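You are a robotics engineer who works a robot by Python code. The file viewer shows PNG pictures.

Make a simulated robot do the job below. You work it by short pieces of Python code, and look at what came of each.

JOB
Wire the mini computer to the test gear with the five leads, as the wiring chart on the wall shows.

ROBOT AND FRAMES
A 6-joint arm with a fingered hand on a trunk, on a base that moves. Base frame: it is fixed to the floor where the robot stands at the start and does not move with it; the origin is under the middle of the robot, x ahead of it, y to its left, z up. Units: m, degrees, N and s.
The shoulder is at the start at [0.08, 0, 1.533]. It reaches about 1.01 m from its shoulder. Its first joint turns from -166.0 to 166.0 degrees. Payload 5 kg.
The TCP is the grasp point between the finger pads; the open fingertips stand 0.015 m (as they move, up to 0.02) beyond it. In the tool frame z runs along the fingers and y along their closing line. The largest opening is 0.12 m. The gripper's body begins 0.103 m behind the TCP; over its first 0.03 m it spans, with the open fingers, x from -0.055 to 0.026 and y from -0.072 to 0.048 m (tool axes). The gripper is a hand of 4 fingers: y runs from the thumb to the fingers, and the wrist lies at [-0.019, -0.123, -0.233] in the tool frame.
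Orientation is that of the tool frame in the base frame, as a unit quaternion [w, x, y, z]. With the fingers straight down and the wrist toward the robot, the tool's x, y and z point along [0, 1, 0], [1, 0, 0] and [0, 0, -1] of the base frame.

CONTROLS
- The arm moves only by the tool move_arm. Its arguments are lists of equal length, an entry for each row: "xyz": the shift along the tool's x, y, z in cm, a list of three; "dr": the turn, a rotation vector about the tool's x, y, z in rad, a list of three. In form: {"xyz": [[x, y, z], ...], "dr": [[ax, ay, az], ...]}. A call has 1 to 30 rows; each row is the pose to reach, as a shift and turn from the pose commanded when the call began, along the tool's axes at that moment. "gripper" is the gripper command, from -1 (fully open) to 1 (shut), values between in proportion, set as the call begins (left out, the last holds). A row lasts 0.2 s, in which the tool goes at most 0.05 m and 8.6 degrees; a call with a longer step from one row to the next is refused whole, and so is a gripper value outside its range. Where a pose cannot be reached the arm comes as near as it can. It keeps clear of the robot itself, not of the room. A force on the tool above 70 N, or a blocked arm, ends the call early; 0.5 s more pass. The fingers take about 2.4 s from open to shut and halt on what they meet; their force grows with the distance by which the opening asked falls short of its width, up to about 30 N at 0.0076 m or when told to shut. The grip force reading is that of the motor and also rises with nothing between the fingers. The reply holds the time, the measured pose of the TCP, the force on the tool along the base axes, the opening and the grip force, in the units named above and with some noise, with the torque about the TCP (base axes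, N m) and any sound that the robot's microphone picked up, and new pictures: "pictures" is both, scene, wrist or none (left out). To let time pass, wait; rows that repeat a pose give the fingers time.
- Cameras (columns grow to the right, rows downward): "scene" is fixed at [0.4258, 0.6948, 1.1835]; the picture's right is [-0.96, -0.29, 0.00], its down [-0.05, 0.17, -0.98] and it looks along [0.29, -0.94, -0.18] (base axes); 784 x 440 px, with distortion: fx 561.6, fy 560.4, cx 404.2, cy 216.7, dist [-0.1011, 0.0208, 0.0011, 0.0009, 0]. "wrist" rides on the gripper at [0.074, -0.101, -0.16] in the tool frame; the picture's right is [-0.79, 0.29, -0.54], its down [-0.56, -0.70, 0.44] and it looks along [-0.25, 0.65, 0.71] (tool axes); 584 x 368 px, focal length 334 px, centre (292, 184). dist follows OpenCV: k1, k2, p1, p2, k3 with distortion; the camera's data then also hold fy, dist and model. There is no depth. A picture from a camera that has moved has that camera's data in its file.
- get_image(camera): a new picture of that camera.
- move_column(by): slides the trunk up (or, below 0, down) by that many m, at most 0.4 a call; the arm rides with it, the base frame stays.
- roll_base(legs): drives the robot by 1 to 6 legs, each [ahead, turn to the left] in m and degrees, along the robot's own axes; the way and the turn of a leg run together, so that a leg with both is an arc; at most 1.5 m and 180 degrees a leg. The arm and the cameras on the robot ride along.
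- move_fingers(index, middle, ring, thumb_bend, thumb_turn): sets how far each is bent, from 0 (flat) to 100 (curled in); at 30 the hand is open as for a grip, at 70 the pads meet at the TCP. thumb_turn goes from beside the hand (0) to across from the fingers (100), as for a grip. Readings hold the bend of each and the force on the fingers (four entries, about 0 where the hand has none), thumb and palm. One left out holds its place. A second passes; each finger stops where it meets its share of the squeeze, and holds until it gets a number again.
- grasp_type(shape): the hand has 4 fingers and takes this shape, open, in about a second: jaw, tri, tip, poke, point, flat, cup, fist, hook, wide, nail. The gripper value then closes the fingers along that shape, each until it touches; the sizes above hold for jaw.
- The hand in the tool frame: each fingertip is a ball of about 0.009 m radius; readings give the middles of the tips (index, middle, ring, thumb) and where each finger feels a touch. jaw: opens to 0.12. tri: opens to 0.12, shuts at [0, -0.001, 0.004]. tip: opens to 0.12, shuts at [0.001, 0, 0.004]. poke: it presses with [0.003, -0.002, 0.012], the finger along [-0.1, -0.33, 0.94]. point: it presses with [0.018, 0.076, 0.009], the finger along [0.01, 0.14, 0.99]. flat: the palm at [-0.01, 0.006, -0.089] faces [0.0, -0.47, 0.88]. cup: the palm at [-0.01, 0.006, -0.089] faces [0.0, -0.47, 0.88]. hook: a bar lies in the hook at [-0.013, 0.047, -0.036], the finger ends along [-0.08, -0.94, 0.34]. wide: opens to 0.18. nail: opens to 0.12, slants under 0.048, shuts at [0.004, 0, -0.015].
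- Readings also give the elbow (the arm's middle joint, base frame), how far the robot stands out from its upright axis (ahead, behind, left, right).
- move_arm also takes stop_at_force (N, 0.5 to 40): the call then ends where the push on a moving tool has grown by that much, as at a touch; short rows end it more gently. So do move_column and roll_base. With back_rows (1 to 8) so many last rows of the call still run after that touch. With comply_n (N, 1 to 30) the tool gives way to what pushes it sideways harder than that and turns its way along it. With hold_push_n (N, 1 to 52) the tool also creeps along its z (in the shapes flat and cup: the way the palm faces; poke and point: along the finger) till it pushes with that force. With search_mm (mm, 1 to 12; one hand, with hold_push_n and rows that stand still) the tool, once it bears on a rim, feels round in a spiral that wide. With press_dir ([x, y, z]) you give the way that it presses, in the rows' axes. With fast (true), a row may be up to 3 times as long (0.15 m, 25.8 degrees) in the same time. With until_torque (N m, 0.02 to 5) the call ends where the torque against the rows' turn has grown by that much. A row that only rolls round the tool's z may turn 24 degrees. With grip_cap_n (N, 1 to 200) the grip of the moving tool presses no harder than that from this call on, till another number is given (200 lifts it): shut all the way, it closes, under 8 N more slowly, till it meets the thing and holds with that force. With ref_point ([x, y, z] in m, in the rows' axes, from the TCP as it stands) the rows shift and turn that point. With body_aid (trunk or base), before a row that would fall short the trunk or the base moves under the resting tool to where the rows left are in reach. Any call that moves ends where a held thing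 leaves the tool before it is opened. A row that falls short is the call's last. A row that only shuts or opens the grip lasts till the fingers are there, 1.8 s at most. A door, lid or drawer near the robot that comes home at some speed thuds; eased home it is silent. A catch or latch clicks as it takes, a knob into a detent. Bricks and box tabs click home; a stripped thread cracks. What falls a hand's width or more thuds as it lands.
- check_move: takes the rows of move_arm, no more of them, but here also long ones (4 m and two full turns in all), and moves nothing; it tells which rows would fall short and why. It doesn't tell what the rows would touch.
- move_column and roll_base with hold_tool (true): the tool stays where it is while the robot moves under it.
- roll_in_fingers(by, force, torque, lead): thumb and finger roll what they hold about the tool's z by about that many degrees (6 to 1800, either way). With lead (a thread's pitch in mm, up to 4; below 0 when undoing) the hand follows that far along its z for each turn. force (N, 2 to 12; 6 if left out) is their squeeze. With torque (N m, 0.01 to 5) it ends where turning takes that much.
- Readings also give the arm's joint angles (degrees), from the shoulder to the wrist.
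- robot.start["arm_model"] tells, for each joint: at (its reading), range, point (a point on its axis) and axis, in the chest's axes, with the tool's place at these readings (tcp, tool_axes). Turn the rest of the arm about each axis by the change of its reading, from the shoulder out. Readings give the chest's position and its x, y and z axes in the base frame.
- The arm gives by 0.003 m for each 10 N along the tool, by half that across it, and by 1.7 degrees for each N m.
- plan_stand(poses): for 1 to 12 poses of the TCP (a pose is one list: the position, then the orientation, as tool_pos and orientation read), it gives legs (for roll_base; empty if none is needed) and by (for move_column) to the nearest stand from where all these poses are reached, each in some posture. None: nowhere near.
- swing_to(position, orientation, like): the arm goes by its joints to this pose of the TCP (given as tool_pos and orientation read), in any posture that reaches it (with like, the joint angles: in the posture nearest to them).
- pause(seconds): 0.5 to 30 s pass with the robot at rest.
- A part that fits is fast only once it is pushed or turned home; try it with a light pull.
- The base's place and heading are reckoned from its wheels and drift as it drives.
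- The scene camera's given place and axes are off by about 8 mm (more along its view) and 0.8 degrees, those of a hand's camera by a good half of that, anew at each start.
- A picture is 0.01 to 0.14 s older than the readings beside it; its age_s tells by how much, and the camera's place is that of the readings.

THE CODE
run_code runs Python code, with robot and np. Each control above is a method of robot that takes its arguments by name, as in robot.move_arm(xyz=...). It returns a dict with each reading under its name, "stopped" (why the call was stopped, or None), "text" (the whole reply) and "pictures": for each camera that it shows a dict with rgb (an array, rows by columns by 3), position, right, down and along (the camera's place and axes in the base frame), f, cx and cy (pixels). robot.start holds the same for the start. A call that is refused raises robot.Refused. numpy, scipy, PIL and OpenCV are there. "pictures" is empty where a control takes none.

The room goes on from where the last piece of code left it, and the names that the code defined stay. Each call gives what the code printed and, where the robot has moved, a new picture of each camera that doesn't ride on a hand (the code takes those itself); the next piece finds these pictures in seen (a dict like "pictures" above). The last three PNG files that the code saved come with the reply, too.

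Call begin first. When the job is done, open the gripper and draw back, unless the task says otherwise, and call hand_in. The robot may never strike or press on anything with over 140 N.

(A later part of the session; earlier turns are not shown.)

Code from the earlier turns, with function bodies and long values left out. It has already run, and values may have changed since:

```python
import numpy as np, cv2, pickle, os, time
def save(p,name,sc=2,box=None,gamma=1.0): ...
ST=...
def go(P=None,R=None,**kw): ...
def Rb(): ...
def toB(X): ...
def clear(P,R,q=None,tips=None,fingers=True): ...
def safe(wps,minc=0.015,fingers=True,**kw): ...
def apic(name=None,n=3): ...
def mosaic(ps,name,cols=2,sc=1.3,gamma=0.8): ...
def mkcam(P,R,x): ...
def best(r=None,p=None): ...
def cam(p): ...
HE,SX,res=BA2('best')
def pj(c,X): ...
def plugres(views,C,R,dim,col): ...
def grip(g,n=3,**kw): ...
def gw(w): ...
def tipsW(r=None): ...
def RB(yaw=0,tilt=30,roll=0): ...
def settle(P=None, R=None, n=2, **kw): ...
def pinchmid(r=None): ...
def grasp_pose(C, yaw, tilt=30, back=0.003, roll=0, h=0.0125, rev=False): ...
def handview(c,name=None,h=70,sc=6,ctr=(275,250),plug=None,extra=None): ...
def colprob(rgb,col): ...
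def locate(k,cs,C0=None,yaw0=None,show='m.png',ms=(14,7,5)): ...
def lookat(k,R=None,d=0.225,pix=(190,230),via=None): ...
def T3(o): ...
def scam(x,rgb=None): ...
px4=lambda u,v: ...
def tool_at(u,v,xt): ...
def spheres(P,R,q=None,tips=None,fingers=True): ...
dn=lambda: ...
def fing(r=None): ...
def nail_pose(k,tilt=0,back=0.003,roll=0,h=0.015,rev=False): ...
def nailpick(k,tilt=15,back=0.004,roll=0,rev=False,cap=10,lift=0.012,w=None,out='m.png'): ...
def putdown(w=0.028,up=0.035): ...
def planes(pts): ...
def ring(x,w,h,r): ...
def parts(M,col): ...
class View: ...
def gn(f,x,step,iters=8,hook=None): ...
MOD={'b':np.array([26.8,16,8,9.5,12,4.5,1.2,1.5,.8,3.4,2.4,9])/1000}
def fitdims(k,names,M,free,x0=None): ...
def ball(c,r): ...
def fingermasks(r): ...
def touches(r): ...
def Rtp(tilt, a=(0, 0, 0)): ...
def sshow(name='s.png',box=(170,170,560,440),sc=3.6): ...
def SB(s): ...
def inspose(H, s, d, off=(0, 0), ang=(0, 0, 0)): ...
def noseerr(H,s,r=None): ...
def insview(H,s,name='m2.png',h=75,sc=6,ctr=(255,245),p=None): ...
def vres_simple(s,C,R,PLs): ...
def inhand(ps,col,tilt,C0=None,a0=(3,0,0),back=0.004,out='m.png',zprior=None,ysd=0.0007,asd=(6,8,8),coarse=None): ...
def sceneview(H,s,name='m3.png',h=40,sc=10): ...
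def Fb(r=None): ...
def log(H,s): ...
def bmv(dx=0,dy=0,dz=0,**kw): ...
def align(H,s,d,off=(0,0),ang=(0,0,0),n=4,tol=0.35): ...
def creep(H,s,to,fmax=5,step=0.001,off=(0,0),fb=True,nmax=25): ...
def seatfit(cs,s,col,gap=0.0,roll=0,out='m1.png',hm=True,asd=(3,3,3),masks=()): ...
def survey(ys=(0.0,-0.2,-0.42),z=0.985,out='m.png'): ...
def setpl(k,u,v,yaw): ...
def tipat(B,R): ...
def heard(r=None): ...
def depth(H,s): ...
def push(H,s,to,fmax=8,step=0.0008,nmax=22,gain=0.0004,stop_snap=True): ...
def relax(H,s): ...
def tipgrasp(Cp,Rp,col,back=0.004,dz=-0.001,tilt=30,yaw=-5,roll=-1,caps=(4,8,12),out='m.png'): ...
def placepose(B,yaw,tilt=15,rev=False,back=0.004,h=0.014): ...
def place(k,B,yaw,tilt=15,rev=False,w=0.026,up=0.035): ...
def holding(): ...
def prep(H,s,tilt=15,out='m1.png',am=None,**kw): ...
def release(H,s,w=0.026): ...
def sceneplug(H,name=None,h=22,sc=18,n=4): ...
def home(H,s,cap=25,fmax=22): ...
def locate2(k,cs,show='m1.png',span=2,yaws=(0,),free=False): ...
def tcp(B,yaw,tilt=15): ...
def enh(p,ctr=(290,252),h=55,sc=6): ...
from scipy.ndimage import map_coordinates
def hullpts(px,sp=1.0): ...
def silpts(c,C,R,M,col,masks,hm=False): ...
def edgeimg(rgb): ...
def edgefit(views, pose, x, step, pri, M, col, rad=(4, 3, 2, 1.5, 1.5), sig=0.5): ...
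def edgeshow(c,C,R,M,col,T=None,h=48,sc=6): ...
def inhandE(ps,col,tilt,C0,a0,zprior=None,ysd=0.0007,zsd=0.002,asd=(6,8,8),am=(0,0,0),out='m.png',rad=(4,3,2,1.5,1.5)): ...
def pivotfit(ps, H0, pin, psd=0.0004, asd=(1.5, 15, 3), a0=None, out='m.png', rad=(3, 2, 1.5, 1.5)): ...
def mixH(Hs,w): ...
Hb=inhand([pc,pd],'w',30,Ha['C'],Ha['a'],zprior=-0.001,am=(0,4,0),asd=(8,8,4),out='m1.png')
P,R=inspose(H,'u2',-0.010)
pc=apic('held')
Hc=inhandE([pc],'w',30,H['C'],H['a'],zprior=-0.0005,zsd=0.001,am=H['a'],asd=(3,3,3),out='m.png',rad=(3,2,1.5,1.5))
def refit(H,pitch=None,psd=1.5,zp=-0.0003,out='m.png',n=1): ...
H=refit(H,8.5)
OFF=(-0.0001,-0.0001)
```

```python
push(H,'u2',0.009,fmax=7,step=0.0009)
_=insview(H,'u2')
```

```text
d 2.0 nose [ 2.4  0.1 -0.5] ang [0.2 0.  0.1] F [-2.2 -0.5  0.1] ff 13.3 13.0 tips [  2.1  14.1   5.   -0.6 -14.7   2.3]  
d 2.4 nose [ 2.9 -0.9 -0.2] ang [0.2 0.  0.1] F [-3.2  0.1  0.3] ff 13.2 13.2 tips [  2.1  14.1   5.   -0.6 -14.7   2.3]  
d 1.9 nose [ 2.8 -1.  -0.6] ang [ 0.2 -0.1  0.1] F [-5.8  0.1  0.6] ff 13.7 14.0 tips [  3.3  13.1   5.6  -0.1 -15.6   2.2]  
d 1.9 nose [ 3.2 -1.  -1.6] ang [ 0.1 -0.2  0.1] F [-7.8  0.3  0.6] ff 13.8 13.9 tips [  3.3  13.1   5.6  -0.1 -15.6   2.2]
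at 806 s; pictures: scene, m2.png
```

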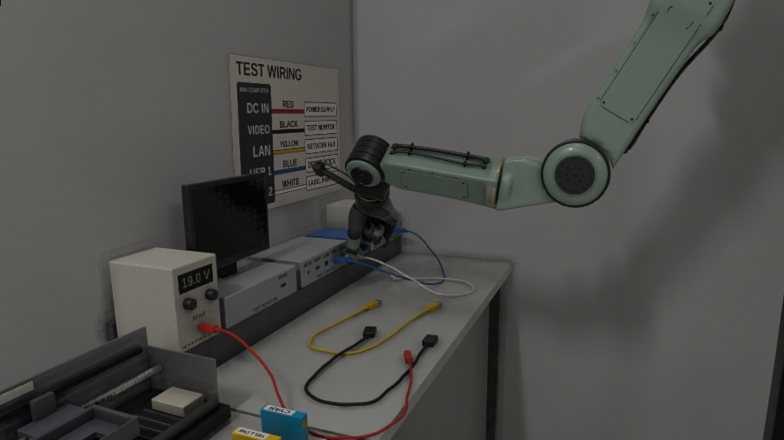

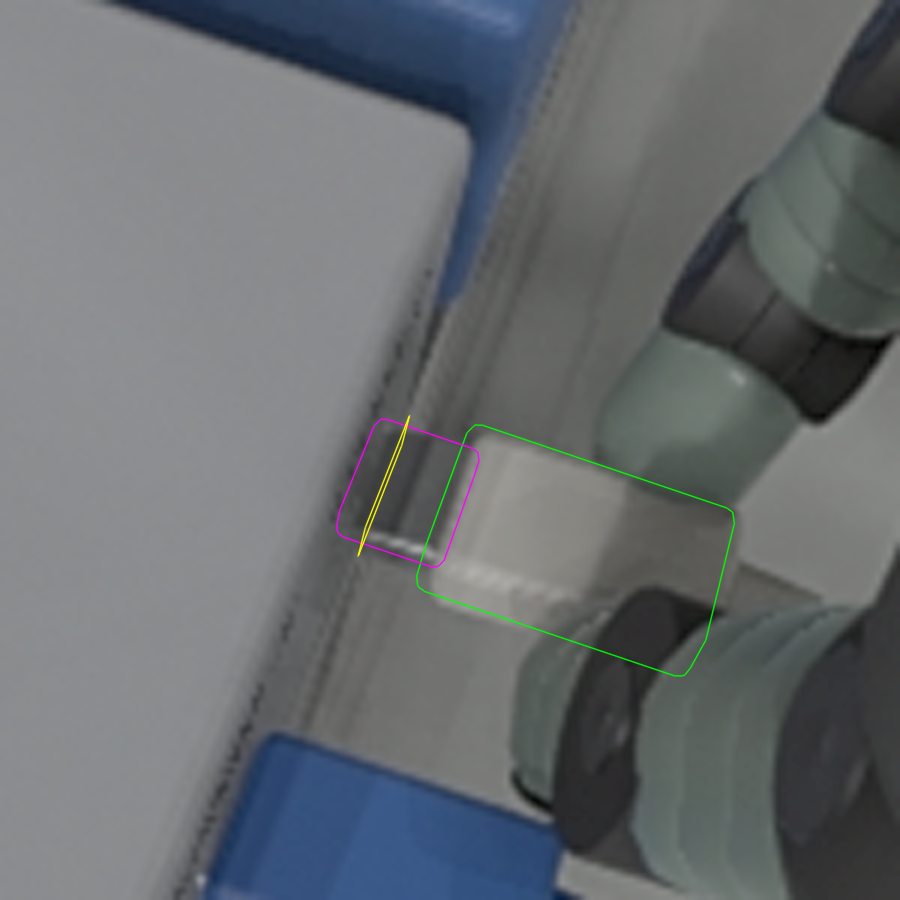

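```python
grip(1,3,grip_cap_n=17);log(H,'u2')
push(H,'u2',0.012,fmax=11,step=0.0009,nmax=8)
_=insview(H,'u2')
```

```text
nose [ 3.5 -1.  -1.5] ang [ 0.2 -0.2  0.1] F [-7.8  0.2  0.4] ff 16.2 16.6 tips [  2.1  13.    5.8   0.3 -15.7   4.4]  
d 2.9 nose [ 4.1 -0.2 -0.7] ang [ 0.2 -0.2  0.1] F [-7.3  0.5  0.5] ff 16.3 16.7 tips [  2.1  13.    5.8   0.3 -15.7   4.4]  
d 2.5 nose [ 4.2 -0.1 -2.2] ang [ 0.2 -0.3  0.1] F [-10.4   0.4   1.1] ff 16.3 16.5 tips [  2.   14.2   4.7   0.3 -15.7   4.4]  
d 3.0 nose [ 4.8 -1.  -1.4] ang [ 0.2 -0.3  0.1] F [-10.7   0.8   1. ] ff 15.9 16.9 tips [  2.3  13.4   5.1   0.3 -15.7   4.4]  
d 2.3 nose [ 4.4 -1.2 -1. ] ang [ 0.1 -0.4  0.1] F [-12.5   1.1   1.2] ff 15.8 16.9 tips [  2.3  13.4   5.1   0.3 -15.7   4.4]
at 810 s; pictures: scene, m2.png
```

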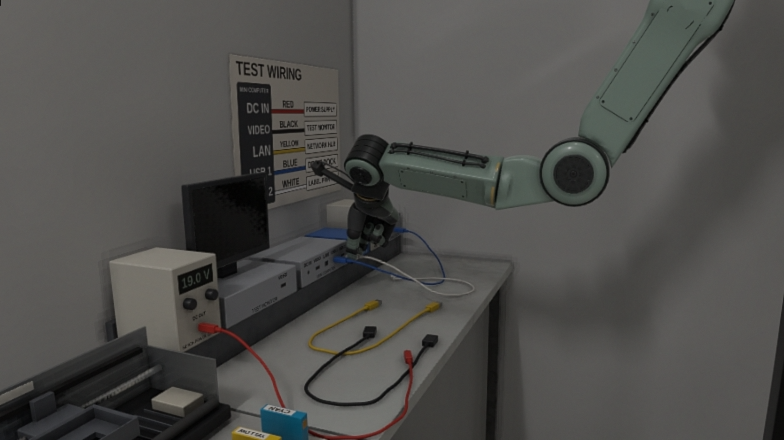

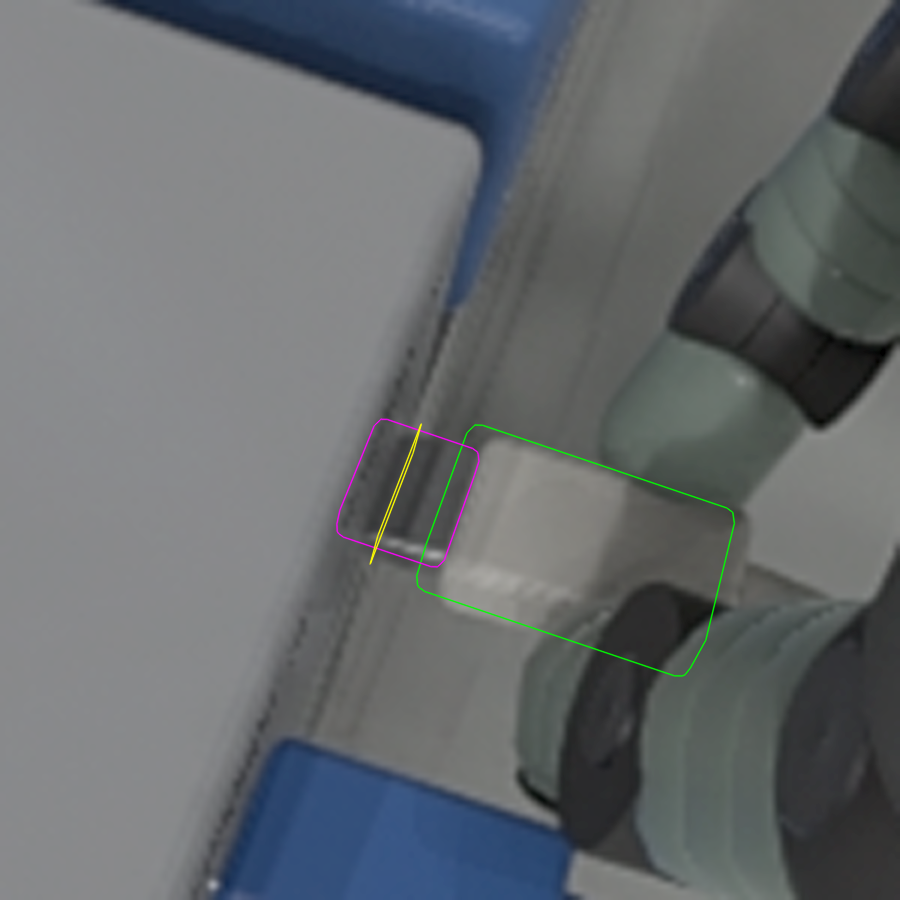

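```python
T=[];F=[]
for i in range(4):
    r=go(hold=2,quiet=True);T.append(r['wrist_torque']);F.append(r['mean force'])
fing();T=np.mean(T,0)@Rb();F=np.mean(F,0)@Rb();print('F',F,'T',T)
P,R=best();print('tcp',toB(P)-SB('u2'),'nose',noseerr(H,'u2')[0],'tips',(toB(tipsW()[[0,3]])-SB('u2'))*1000)
rn=toB(P+R@H['nose'])-toB(P);print('torque if at nose',np.cross(rn,F))
p=apic('held');mosaic([enh(p,(265,270),70,6)],'m.png',1,1,1)
Hn=inhandE([p],'w',30,H['C']-H['R']@[0.002,0,0],H['a'],zprior=0,zsd=0.0008,am=H['a'],asd=(5,3,2),out='m1.png',rad=(3,2,1.5,1.5));log(Hn,'u2')
```

```text
tips [0.0023, 0.0134, 0.0051] [0.0003, -0.0157, 0.0044] ff [16.0, 0.1, 0.0, 0.0, 17.3, 0.1] w 0.0088 ['touch: [[0.0019, 0.0076, 0.0054], -, -, [0.0002, -0.0081, 0.004]]'] 
F [-12.8552   1.1702   1.2325] T [ 0.0099  0.0334 -0.02  ]
tcp [-0.0283 -0.0024  0.0033] nose [ 4.6478 -1.1424 -0.4199] tips [[-25.035  -16.1031  -0.1788]
 [-25.7128  13.0476  -1.2183]]
torque if at nose [0.0059 0.0073 0.0547]
edge C [ 6.  -1.6  6.6] ypr [5.5 9.7 1.4] sd [0.2 0.4 0.6 1.3 2.1 1.9] nose [27.1 -3.7 14.4] pinch in plug [-5.1 -0.2  0.2] res 0.223
nose [ 2.3 -0.3 -0.6] ang [2.6 0.4 0.3] F [-12.9   0.7   1.6] ff 16.0 17.3 tips [  2.3  13.4   5.1   0.3 -15.7   4.4]
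at 813 s; pictures: scene, m.png, m1.png
```

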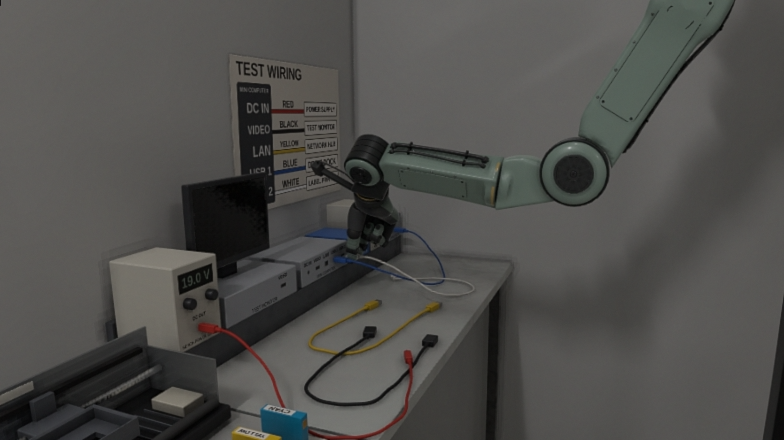

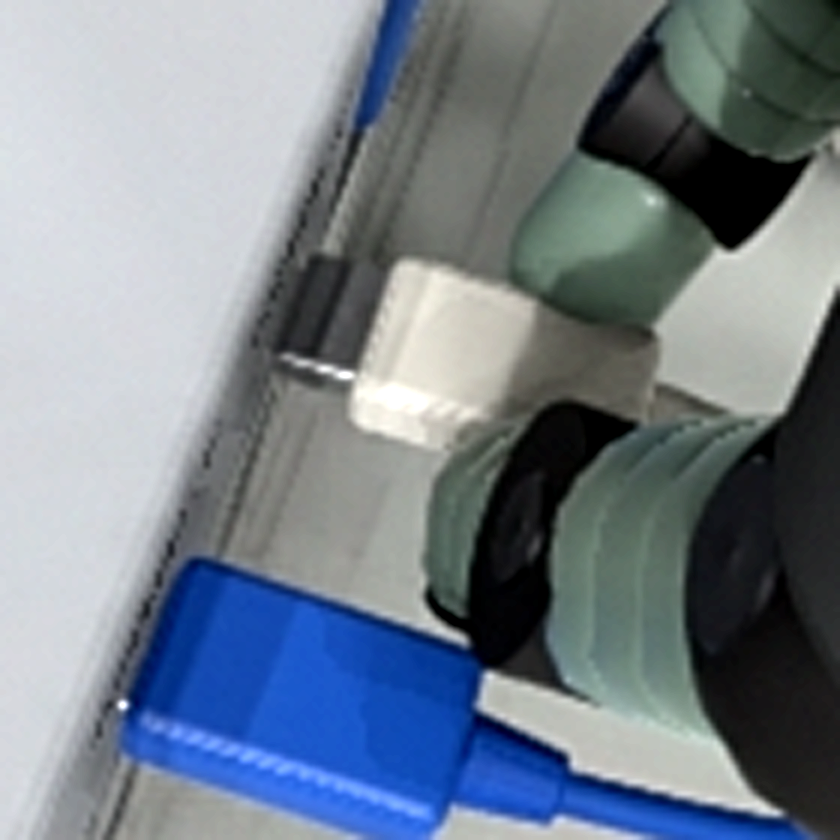

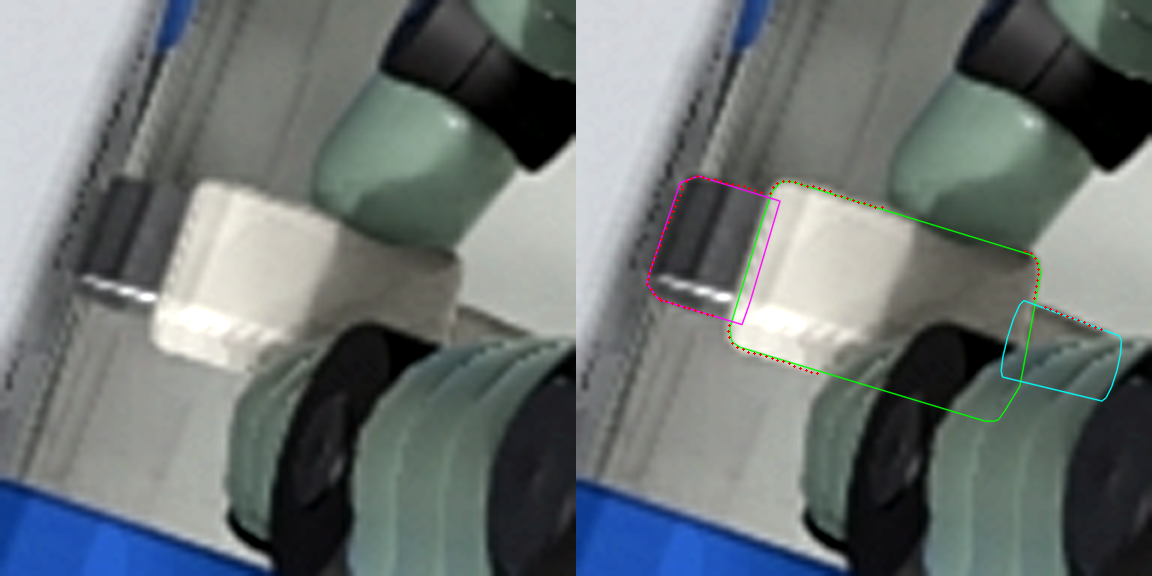

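```python
bmv(-0.005,step=0.002,hold=3);log(H,'u2')
grip(1,3,grip_cap_n=13)
bmv(-0.006,step=0.003,hold=3);log(H,'u2')
H=refit(Hn,9,out='m1.png',n=2);log(H,'u2')
_=insview(H,'u2',h=50,sc=9,ctr=(240,240))
```

```text
nose [ 2.8 -0.6 -0.2] ang [ 0.2 -0.2  0.2] F [-6.6  0.6  0.5] ff 16.3 17.0 tips [  1.8  14.3   4.6   1.1 -14.4   3.9]  
nose [-2.2 -0.7 -0.5] ang [ 0.2 -0.1  0.1] F [0.2 0.3 0. ] ff 12.3 12.4 tips [  1.9  14.1   5.2   4.  -15.8   4.5]  
edge C [ 7.4 -2.   7.1] ypr [4.  8.8 1.6] sd [0.3 0.4 0.7 1.1 1.4 2. ] nose [28.4 -3.6 15.3] pinch in plug [-5.1 -1.   0.5] res 0.233
nose [-3.  -0.1 -1. ] ang [ 1.3 -0.1  0.3] F [0.2 0.3 0. ] ff 12.3 12.4 tips [  1.9  14.1   5.2   4.  -15.8   4.5]
at 816 s; pictures: scene, m1.png, m2.png
```

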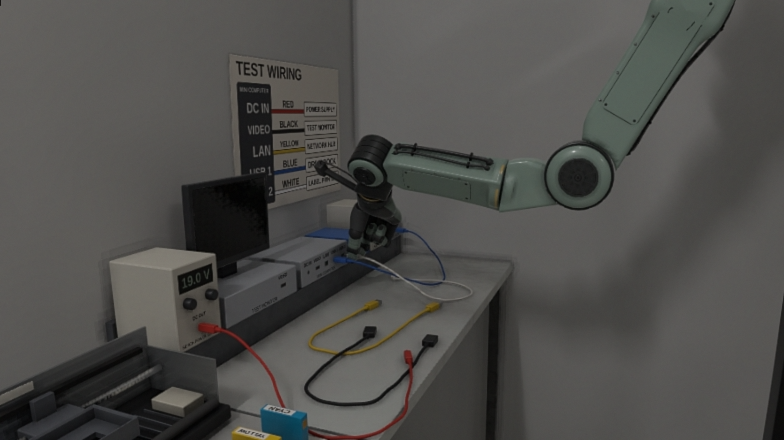

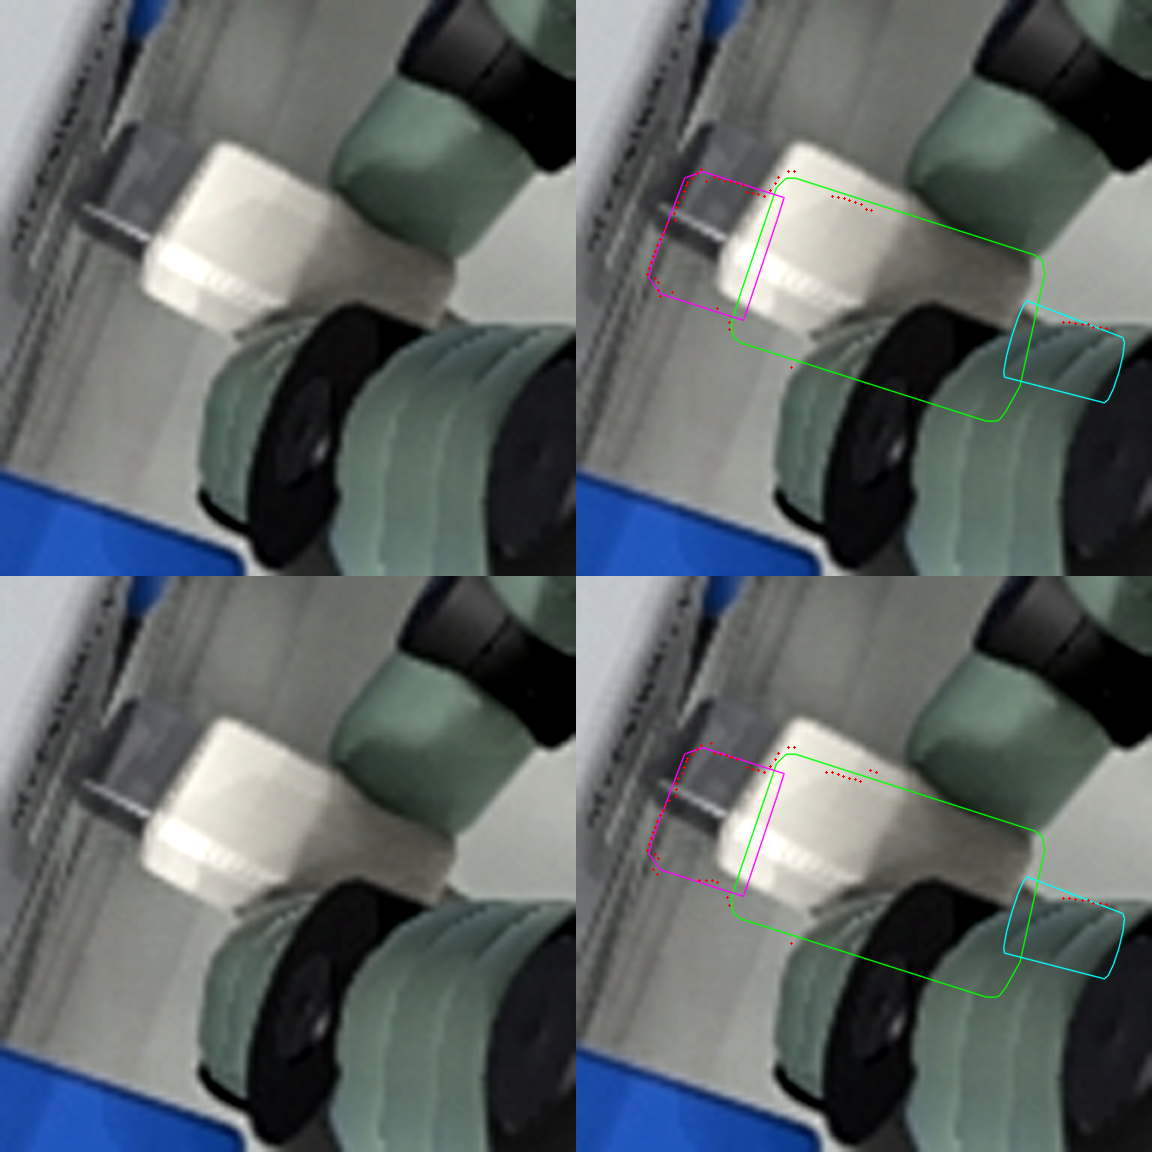

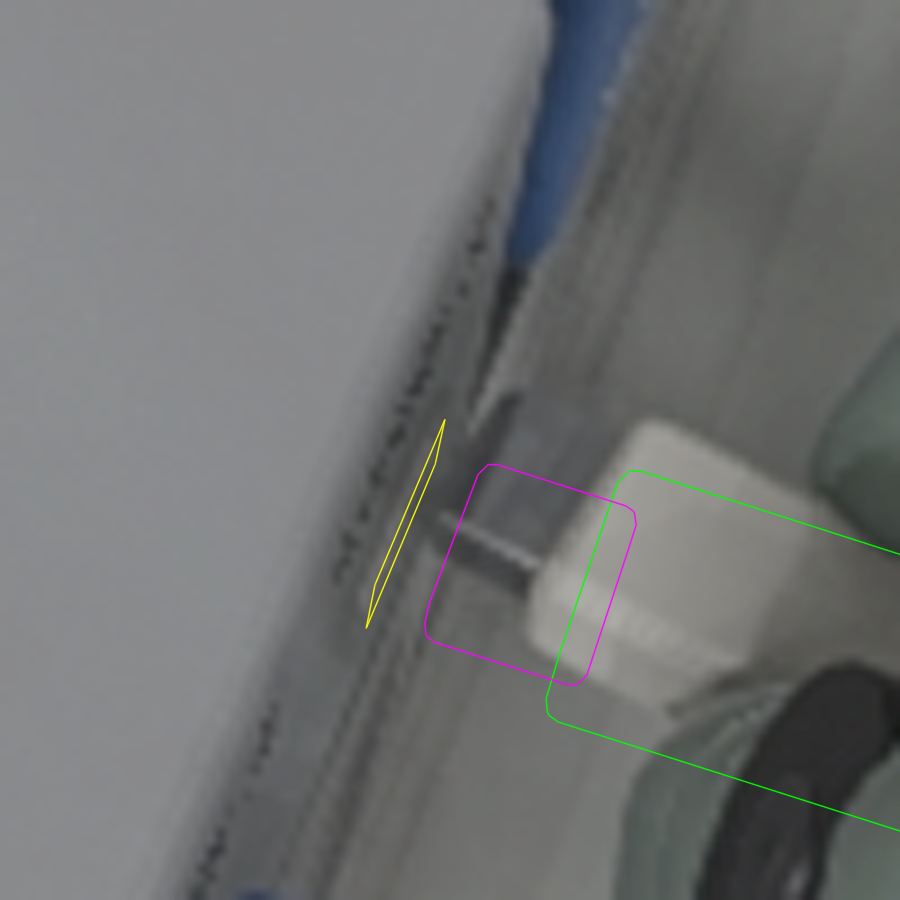

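```python
bmv(-0.006,step=0.003,hold=3)
p=apic('held');fing()
t=np.array(ST.last['fingertips']);mid=(t[0]+t[3])/2
H=inhandE([p],'w',30,mid+Rtp(30,(-8,9,1))@[0.006,0,0],(-8,9,1),zprior=0,zsd=0.0008,am=(-8,9,1),asd=(6,3,3),rad=(6,5,4,3,2,1.5,1.5),out='m.png');log(H,'u2')
Hs=inhand([p],'w',30,H['C'],H['a'],zprior=0,am=(-8,9,1),asd=(8,6,4),out=None)
c=cam(p);_=seatfit([c],'u1','b',hm=False,psd=0.002,asd=(1,1,1),masks=[c['P']+m@c['R'].T for m in fingermasks(ST.last)])
save(p['rgb'],'m2.png',2)
```

```text
tips [0.0019, 0.0141, 0.0052] [0.0016, -0.0153, 0.0041] ff [12.3, 0.0, 0.0, 0.0, 12.4, 0.0] w 0.0075 ['touch: [[0.002, 0.0078, 0.0049], -, -, [0.0019, -0.0085, 0.0051]]'] 
edge C [ 8.3 -1.   7.9] ypr [-1.2  7.9  1. ] sd [0.2 0.4 0.6 1.4 2.4 2.8] nose [29.2 -0.5 16.4] pinch in plug [-7.3 -0.7  0.5] res 0.248
nose [-6.9 -2.7 -0.7] ang [-3.9 -0.8 -1.1] F [-0.1  0.   0.1] ff 12.3 12.4 tips [  1.9  14.1   5.2   1.6 -15.3   4.1]  
inhand C [ 8.5 -0.8  8.3] ypr [-2.4  5.3  2.3] sd [0.1 0.2 0.3 0.5 0.8 0.9] nose [29.   0.1 17.7] pinch in plug [-7.6 -0.7  0.5] res 4.71
seat u1 front [1.8 0.4 1.6] ypr [0.5 0.9 0.3]
at 817 s; pictures: scene, m.png, m1.png, m2.png
```

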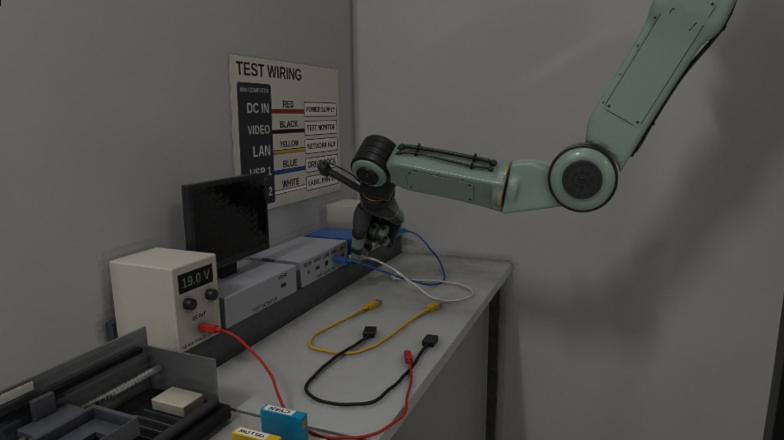

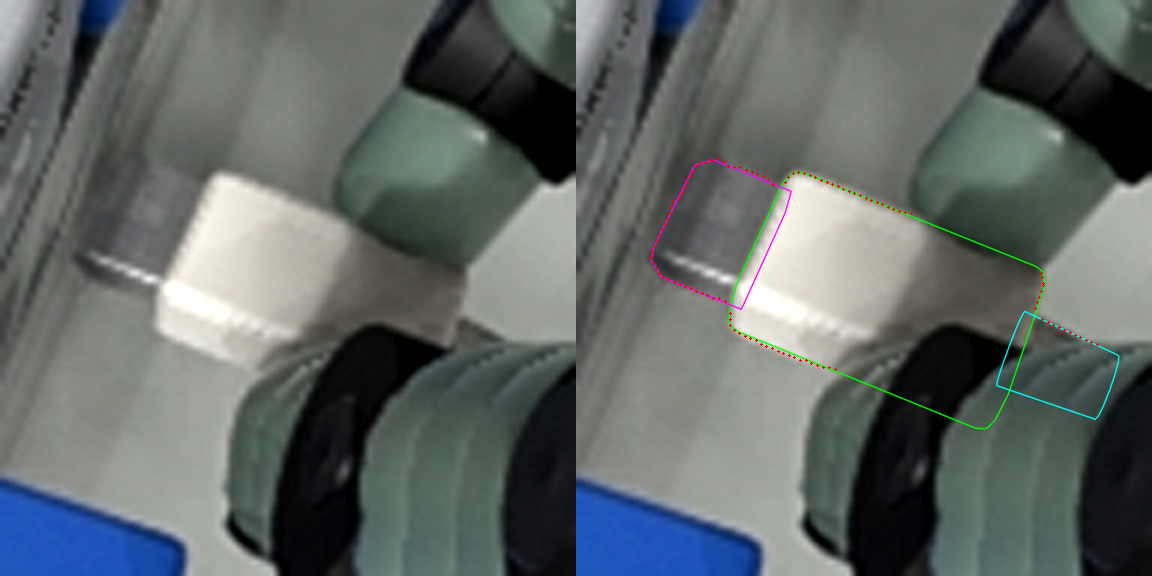

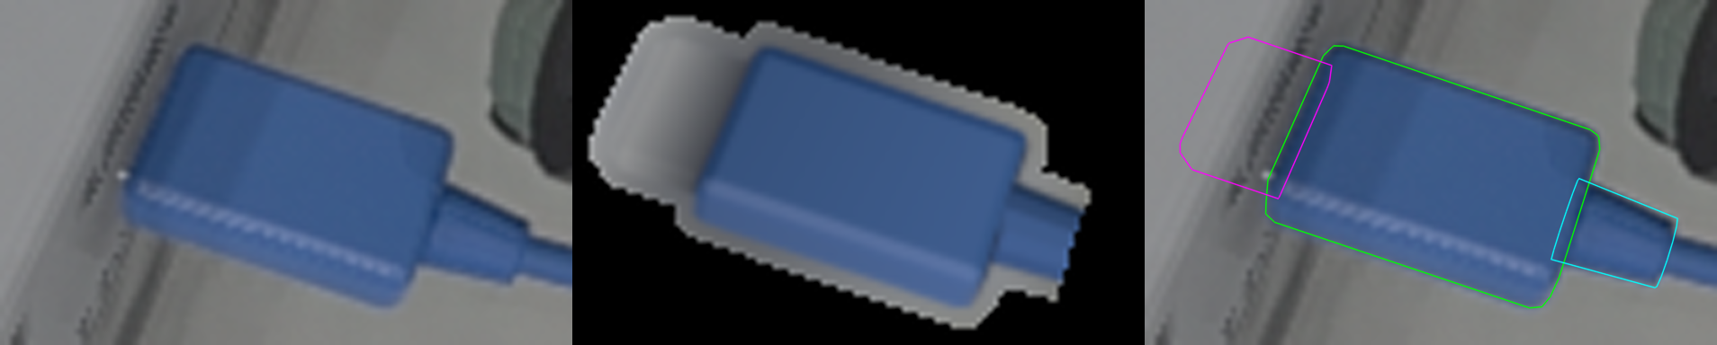

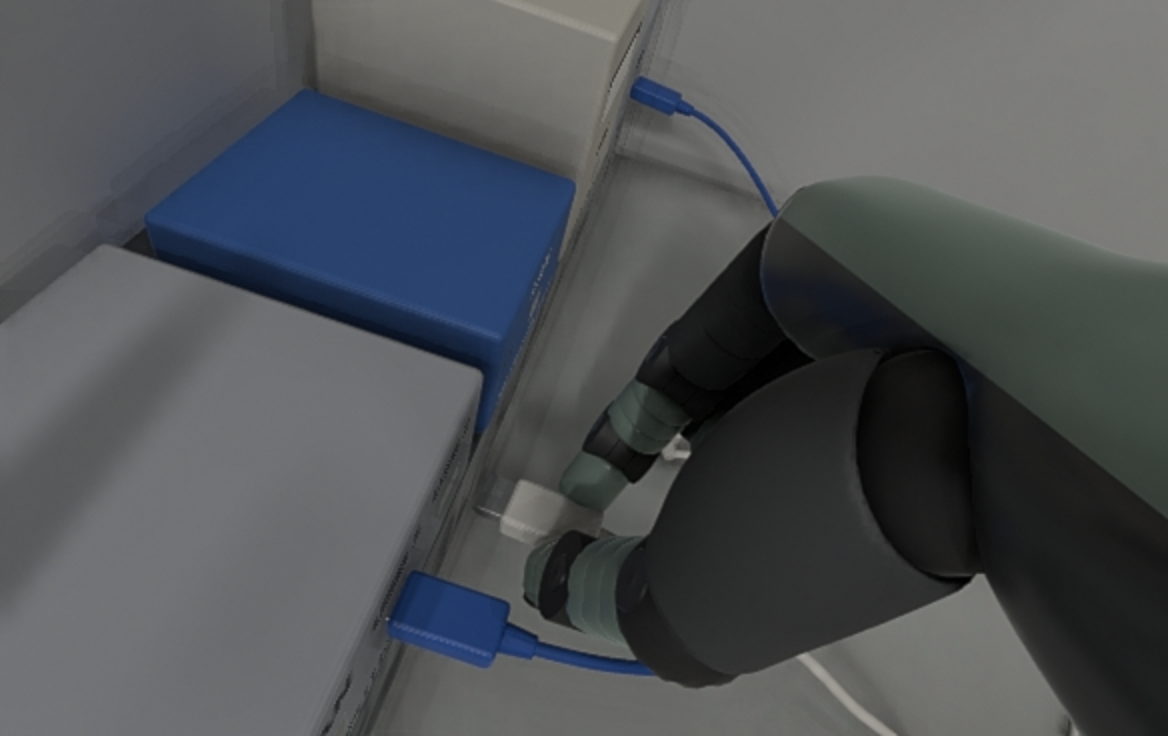

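```python
OFF=(0.0008,0.0012)
H=mixH([H,Hs],[.5,.5])
align(H,'u2',-0.003,off=OFF)
for i in range(3):
    H=refit(H,7.5,psd=2,zp=0.0003,out='m.png');log(H,'u2');go(hold=3,quiet=True)
```

```text
nose [-3.4  1.4  1.2] ang [-0.1 -0.4 -0.2] F [-0.2 -0.2  0. ] ff 12.7 12.9 tips [  1.9  14.1   5.2  -0.4 -14.6   3.8]  
edge C [8.4 0.  8. ] ypr [-0.4  7.5  1.4] sd [0.2 0.4 0.6 1.1 1.8 2. ] nose [29.3  0.2 16.6] pinch in plug [-8.4  0.   0.3] res 0.312
nose [-3.4  1.1  1.7] ang [ 1.3  0.4 -0.3] F [-0.2 -0.2  0. ] ff 12.7 12.9 tips [  1.9  14.1   5.2  -0.4 -14.6   3.8]  
edge C [ 8.6 -0.   7.8] ypr [-1.9  7.5  1.1] sd [0.2 0.4 0.6 1.1 1.8 2. ] nose [29.4  0.7 16.4] pinch in plug [-7.8  0.2  0.3] res 0.31
nose [-3.3  0.6  2. ] ang [-0.1  0.5 -0.7] F [ 0.  -0.2 -0. ] ff 12.5 12.6 tips [  1.9  14.1   5.2   1.1 -15.4   3.8]  
edge C [ 8.6 -0.   7.8] ypr [-2.   7.5  0.8] sd [0.2 0.4 0.6 1.1 1.8 2. ] nose [29.4  0.8 16.4] pinch in plug [-7.8  0.2  0.3] res 0.321
nose [-3.3  0.5  2. ] ang [-0.3  0.5 -1. ] F [ 0.1 -0.1 -0.3] ff 12.6 12.6 tips [  1.9  14.1   5.2   1.1 -15.4   3.8]
at 824 s; pictures: scene, m.png
```

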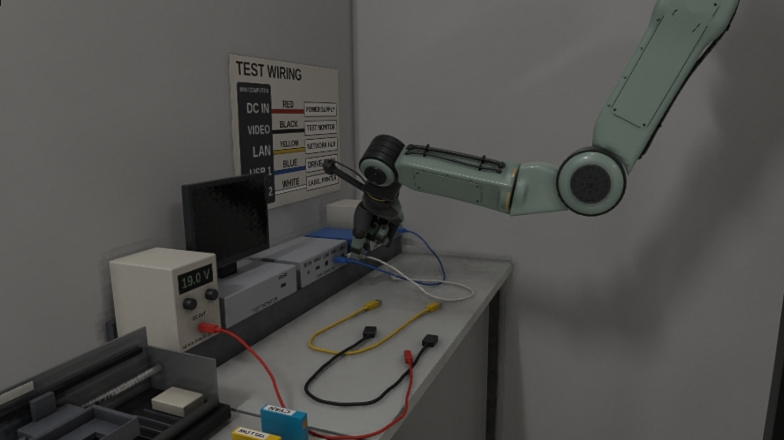

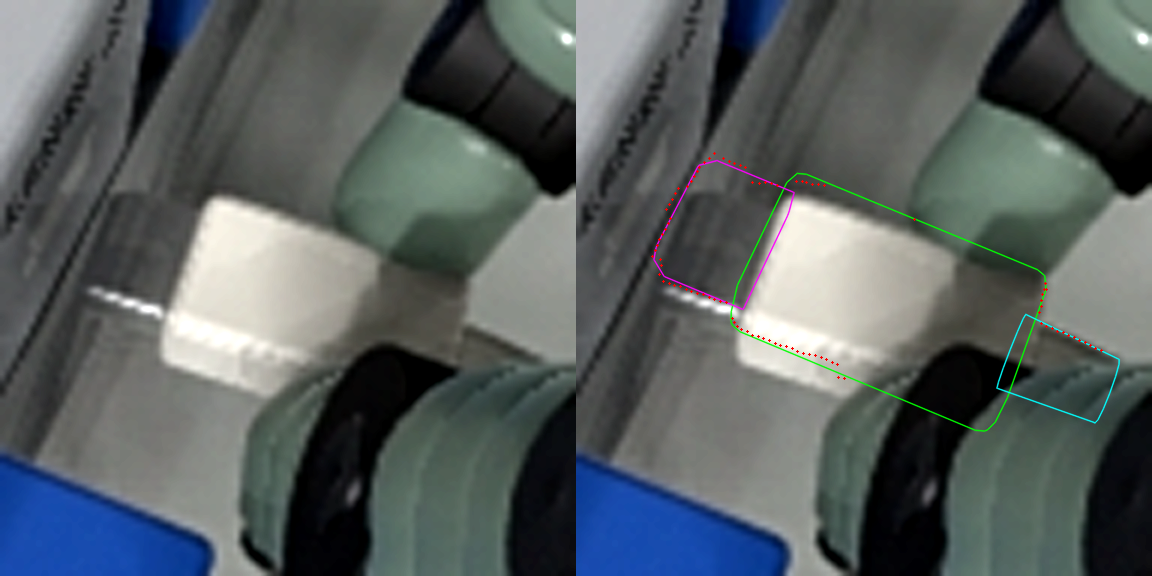

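```python
src='''
def edgescore(c,E,C,R,M,col,mk,hm=False):
    p,n,k=silpts(c,C,R,M,col,mk,hm);a=p+n*0.8;b=p-n*0.8
    g=np.stack([map_coordinates(ch,[a[:,1],a[:,0]],order=1)-map_coordinates(ch,[b[:,1],b[:,0]],order=1) for ch in E])
    return np.minimum(np.sqrt((g**2).sum(0)),0.25).mean()
def refit(H,pitch=None,psd=2,zp=0.0,out='m.png',n=1,yaws=range(-14,15,2),ps=None,backs=(0,)):
    ps=ps or [apic('held') for _ in range(n)];am=H['a'].copy();col=H['col'];M=MOD[col];r=ps[-1]['last']
    if pitch is not None: am[1]=pitch
    t=np.array(r['fingertips']);c=dict(mkcam(np.zeros(3),np.eye(3),HE),rgb=ps[-1]['rgb']);E=edgeimg(c['rgb']);mk=[pj(c,m) for m in fingermasks(r)]
    pin=H['C']+H['R']@[-0.006,0,0];cand=[]
    for dy in yaws:
        a=am+[dy,0,0];R=Rtp(H['tilt'],a)
        for du in(-2,-1,0,1,2):
            for dv in(-2,-1,0,1,2):
                C=pin+R@[0.006+du*0.001,dv*0.0007,0];cand.append((edgescore(c,E,C,R,M,col,mk),C,a))
    s,C,a=max(cand,key=lambda x:x[0])
    return inhandE(ps,col,H['tilt'],C,a,zprior=zp,zsd=0.0008,am=a,asd=(5,psd,2),out=out,rad=(2,1.5,1.5))
'''
open('lib23.py','w').write(src);exec(src)
H=refit(H,8,zp=0.0003);log(H,'u2')
align(H,'u2',-0.003,off=OFF)
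H=refit(H,8,zp=0.0003,out='m1.png');log(H,'u2')
```

```text
edge C [ 7.8 -1.5  7.6] ypr [3.4 8.3 0.9] sd [0.2 0.4 0.6 1.1 1.7 1.9] nose [28.8 -2.8 16. ] pinch in plug [-7.1 -0.6  0.6] res 0.241
nose [-4.2  4.1  2.1] ang [ 5.1  1.2 -0.3] F [ 0.1 -0.2 -0.1] ff 12.6 12.6 tips [  1.9  14.1   5.2   1.1 -15.4   3.8]  
nose [-2.7  0.1  1.5] ang [ 0.2 -0.2  0.1] F [0.  0.1 0.1] ff 12.5 12.5 tips [  1.9  14.1   5.2  -1.  -16.3   3.4]  
edge C [ 8.  -1.6  7.5] ypr [3.3 8.4 0.8] sd [0.2 0.3 0.6 1.1 1.7 1.9] nose [29.  -2.9 15.8] pinch in plug [-8.2 -0.3  0.2] res 0.219
nose [-2.6  0.2  1.8] ang [ 0.2 -0.1  0.1] F [0.  0.1 0.1] ff 12.5 12.5 tips [  1.9  14.1   5.2  -1.  -16.3   3.4]
at 828 s; pictures: scene, m.png, m1.png
```

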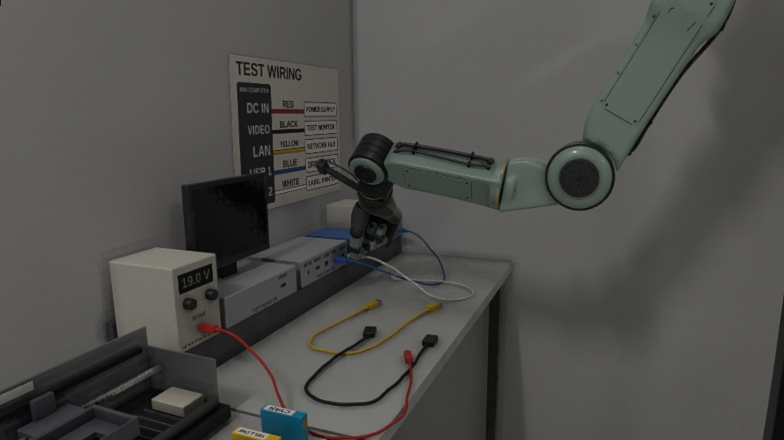

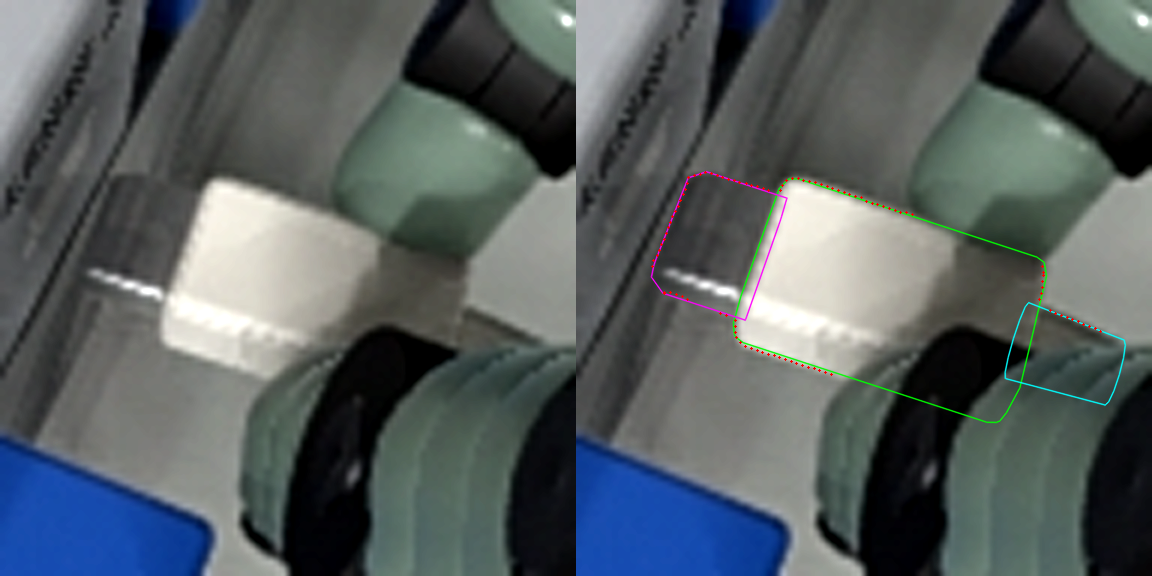

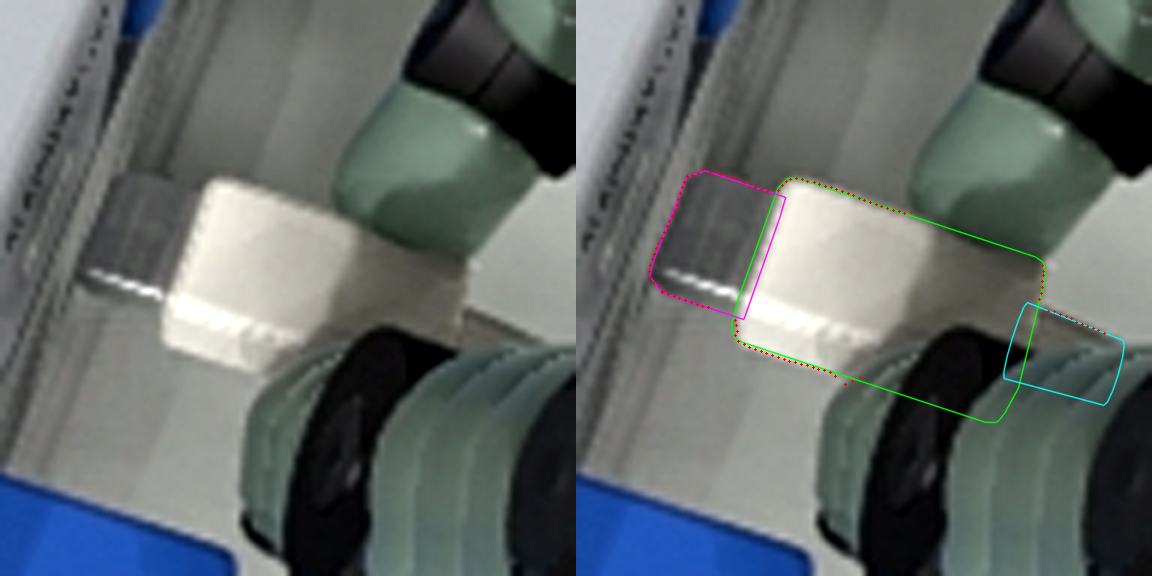

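```python
src='''
def relerr(H,s,ref,rcol,p=None,psd=0.002,out=None):
    p=p or apic('held');c=cam(p);M=MOD[rcol]
    Cb,Rq=seatfit([c],ref,rcol,hm=False,psd=psd,asd=(1,1,1),x0=[.0015,0,.001,0,0,0],masks=[c['P']+m@c['R'].T for m in fingermasks(p['last'])],out=out)
    o=toB(Cb+Rq@[M[0]/2,0,0])-SB(ref);e=(toB(c['P']+c['R']@H['nose'])-SB(s)-o)*1000
    print('rel nose',e.round(1));return e
'''
open('lib24.py','w').write(src);exec(src)
e=relerr(H,'u2','u1','b',ST.pics['held'])
go(hold=2,quiet=True);e=relerr(H,'u2','u1','b')
```

```text
seat u1 front [1.9 0.3 3. ] ypr [0.5 1.3 0.5]
rel nose [-4.7 -0.2 -1.4]
seat u1 front [1.9 0.3 3.3] ypr [0.7 2.1 0.2]
rel nose [-4.6 -0.2 -1.7]
at 829 s; pictures: scene
```

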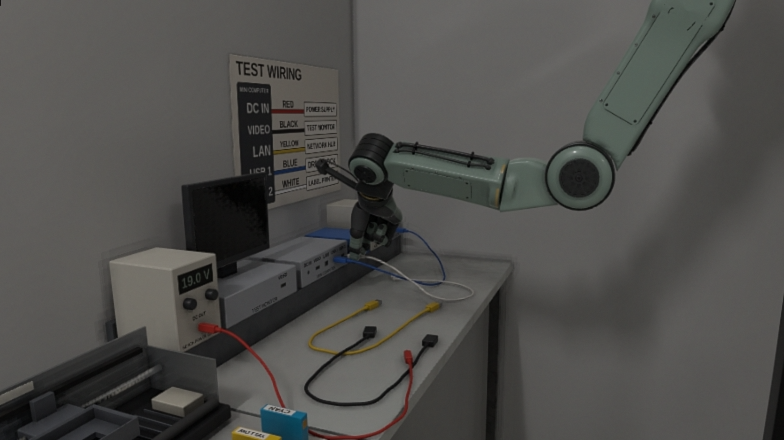

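```python
def contact(H,s,n=3):
    T=[];F=[]
    for i in range(n):
        r=go(hold=1,quiet=True);T.append(r['wrist_torque']);F.append(r.get('mean force') or r['force'])
    T=np.mean(T,0)@Rb();F=np.mean(F,0)@Rb();P,R=best();rn=(R@H['nose'])@Rb();T=T-np.cross(rn,F)
    print('F',F.round(1),'T at nose',T.round(3),'contact y,z mm',(np.array([-T[2]/F[0],T[1]/F[0]])*1000).round(1))
creep(H,'u2',0.0045,fmax=1.8,off=(0.0005,0.0017))
p=apic('held');mosaic([enh(p,(255,250),50,8)],'m.png',1,1,1)
```

```text
nose [-1.3  1.6  1.4] ang [ 0.2 -0.1  0.1] F [ 0.   0.1 -0.2] ff 12.6 12.6 tips [  1.9  14.1   5.2   0.2 -14.8   4. ]  
nose [-0.6  0.5  2.2] ang [ 0.2 -0.1  0. ] F [ 0.1 -0.  -0.3] ff 12.7 12.7 tips [  1.9  14.1   5.2   0.2 -14.8   4. ]  
nose [ 1.2 -0.4  1.9] ang [ 0.2 -0.1  0. ] F [-0.1 -0.  -0.2] ff 12.7 12.6 tips [  1.9  14.1   5.2   0.2 -14.8   4. ]  
nose [2.  0.5 1.2] ang [ 0.2 -0.1  0.1] F [-0.4 -0.3 -0.1] ff 12.5 12.4 tips [  1.9  14.1   5.2   0.4 -16.    3.9]  
nose [2.1 0.3 1.2] ang [ 0.2 -0.1 -0. ] F [-1.4 -0.3  0. ] ff 12.8 12.4 tips [  1.9  14.1   5.2   0.4 -16.    3.9]  
nose [2.1 0.3 1.2] ang [ 0.2 -0.1 -0. ] F [-0.9 -0.2  0. ] ff 12.7 12.5 tips [  1.9  14.1   5.2   0.4 -16.    3.9]  
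nose [2.8 0.3 1.6] ang [ 0.1 -0.1  0. ] F [-2.2 -0.6 -0.2] ff 12.8 12.6 tips [  1.9  14.1   5.2   0.4 -16.    3.9]
at 835 s; pictures: scene, m.png
```

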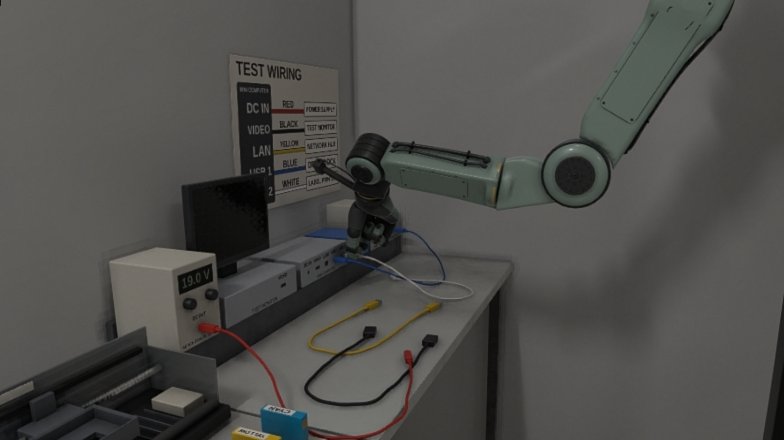

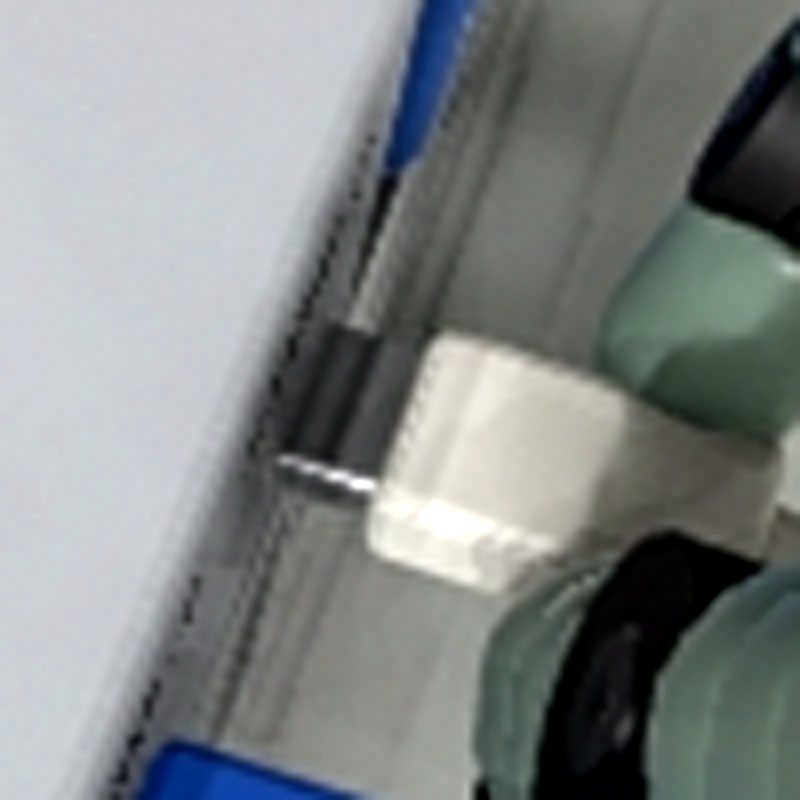

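```python
contact(H,'u2',6)
for i in range(4):
    bmv(0.0009,hold=3);log(H,'u2')
    if Fb()[0]<-5.5: break
contact(H,'u2',8)
p=apic('held');mosaic([enh(p,(255,250),50,8)],'m.png',1,1,1)
sceneplug(H,'m2.png')
```

```text
F [-1.9 -0.5  0.1] T at nose [ 0.007 -0.009  0.001] contact y,z mm [0.4 4.5]
nose [3.9 0.1 2. ] ang [ 0.1 -0.1  0. ] F [-2.4 -0.7 -0.3] ff 12.8 12.4 tips [  1.9  14.1   5.2   0.3 -14.6   3.8]  
nose [ 5.2 -0.7  2.3] ang [ 0.1 -0.1  0. ] F [-4.  -0.2  0.2] ff 12.8 12.6 tips [  1.9  14.1   5.2   0.3 -14.6   3.8]  
nose [5.7 0.2 2. ] ang [ 0.2 -0.1  0. ] F [-4.5 -0.8  0.2] ff 13.1 12.7 tips [  1.9  14.1   5.2   0.3 -14.6   3.8]  
nose [ 5.2 -0.8  1.3] ang [ 0.1 -0.2 -0. ] F [-5.6 -0.4  0.4] ff 12.9 12.7 tips [  1.9  14.1   5.2  -0.3 -15.9   4.7]  
F [-5.4 -0.3  0.4] T at nose [0.008 0.015 0.001] contact y,z mm [ 0.1 -2.8]
at 846 s; pictures: scene, m.png, m2.png
```

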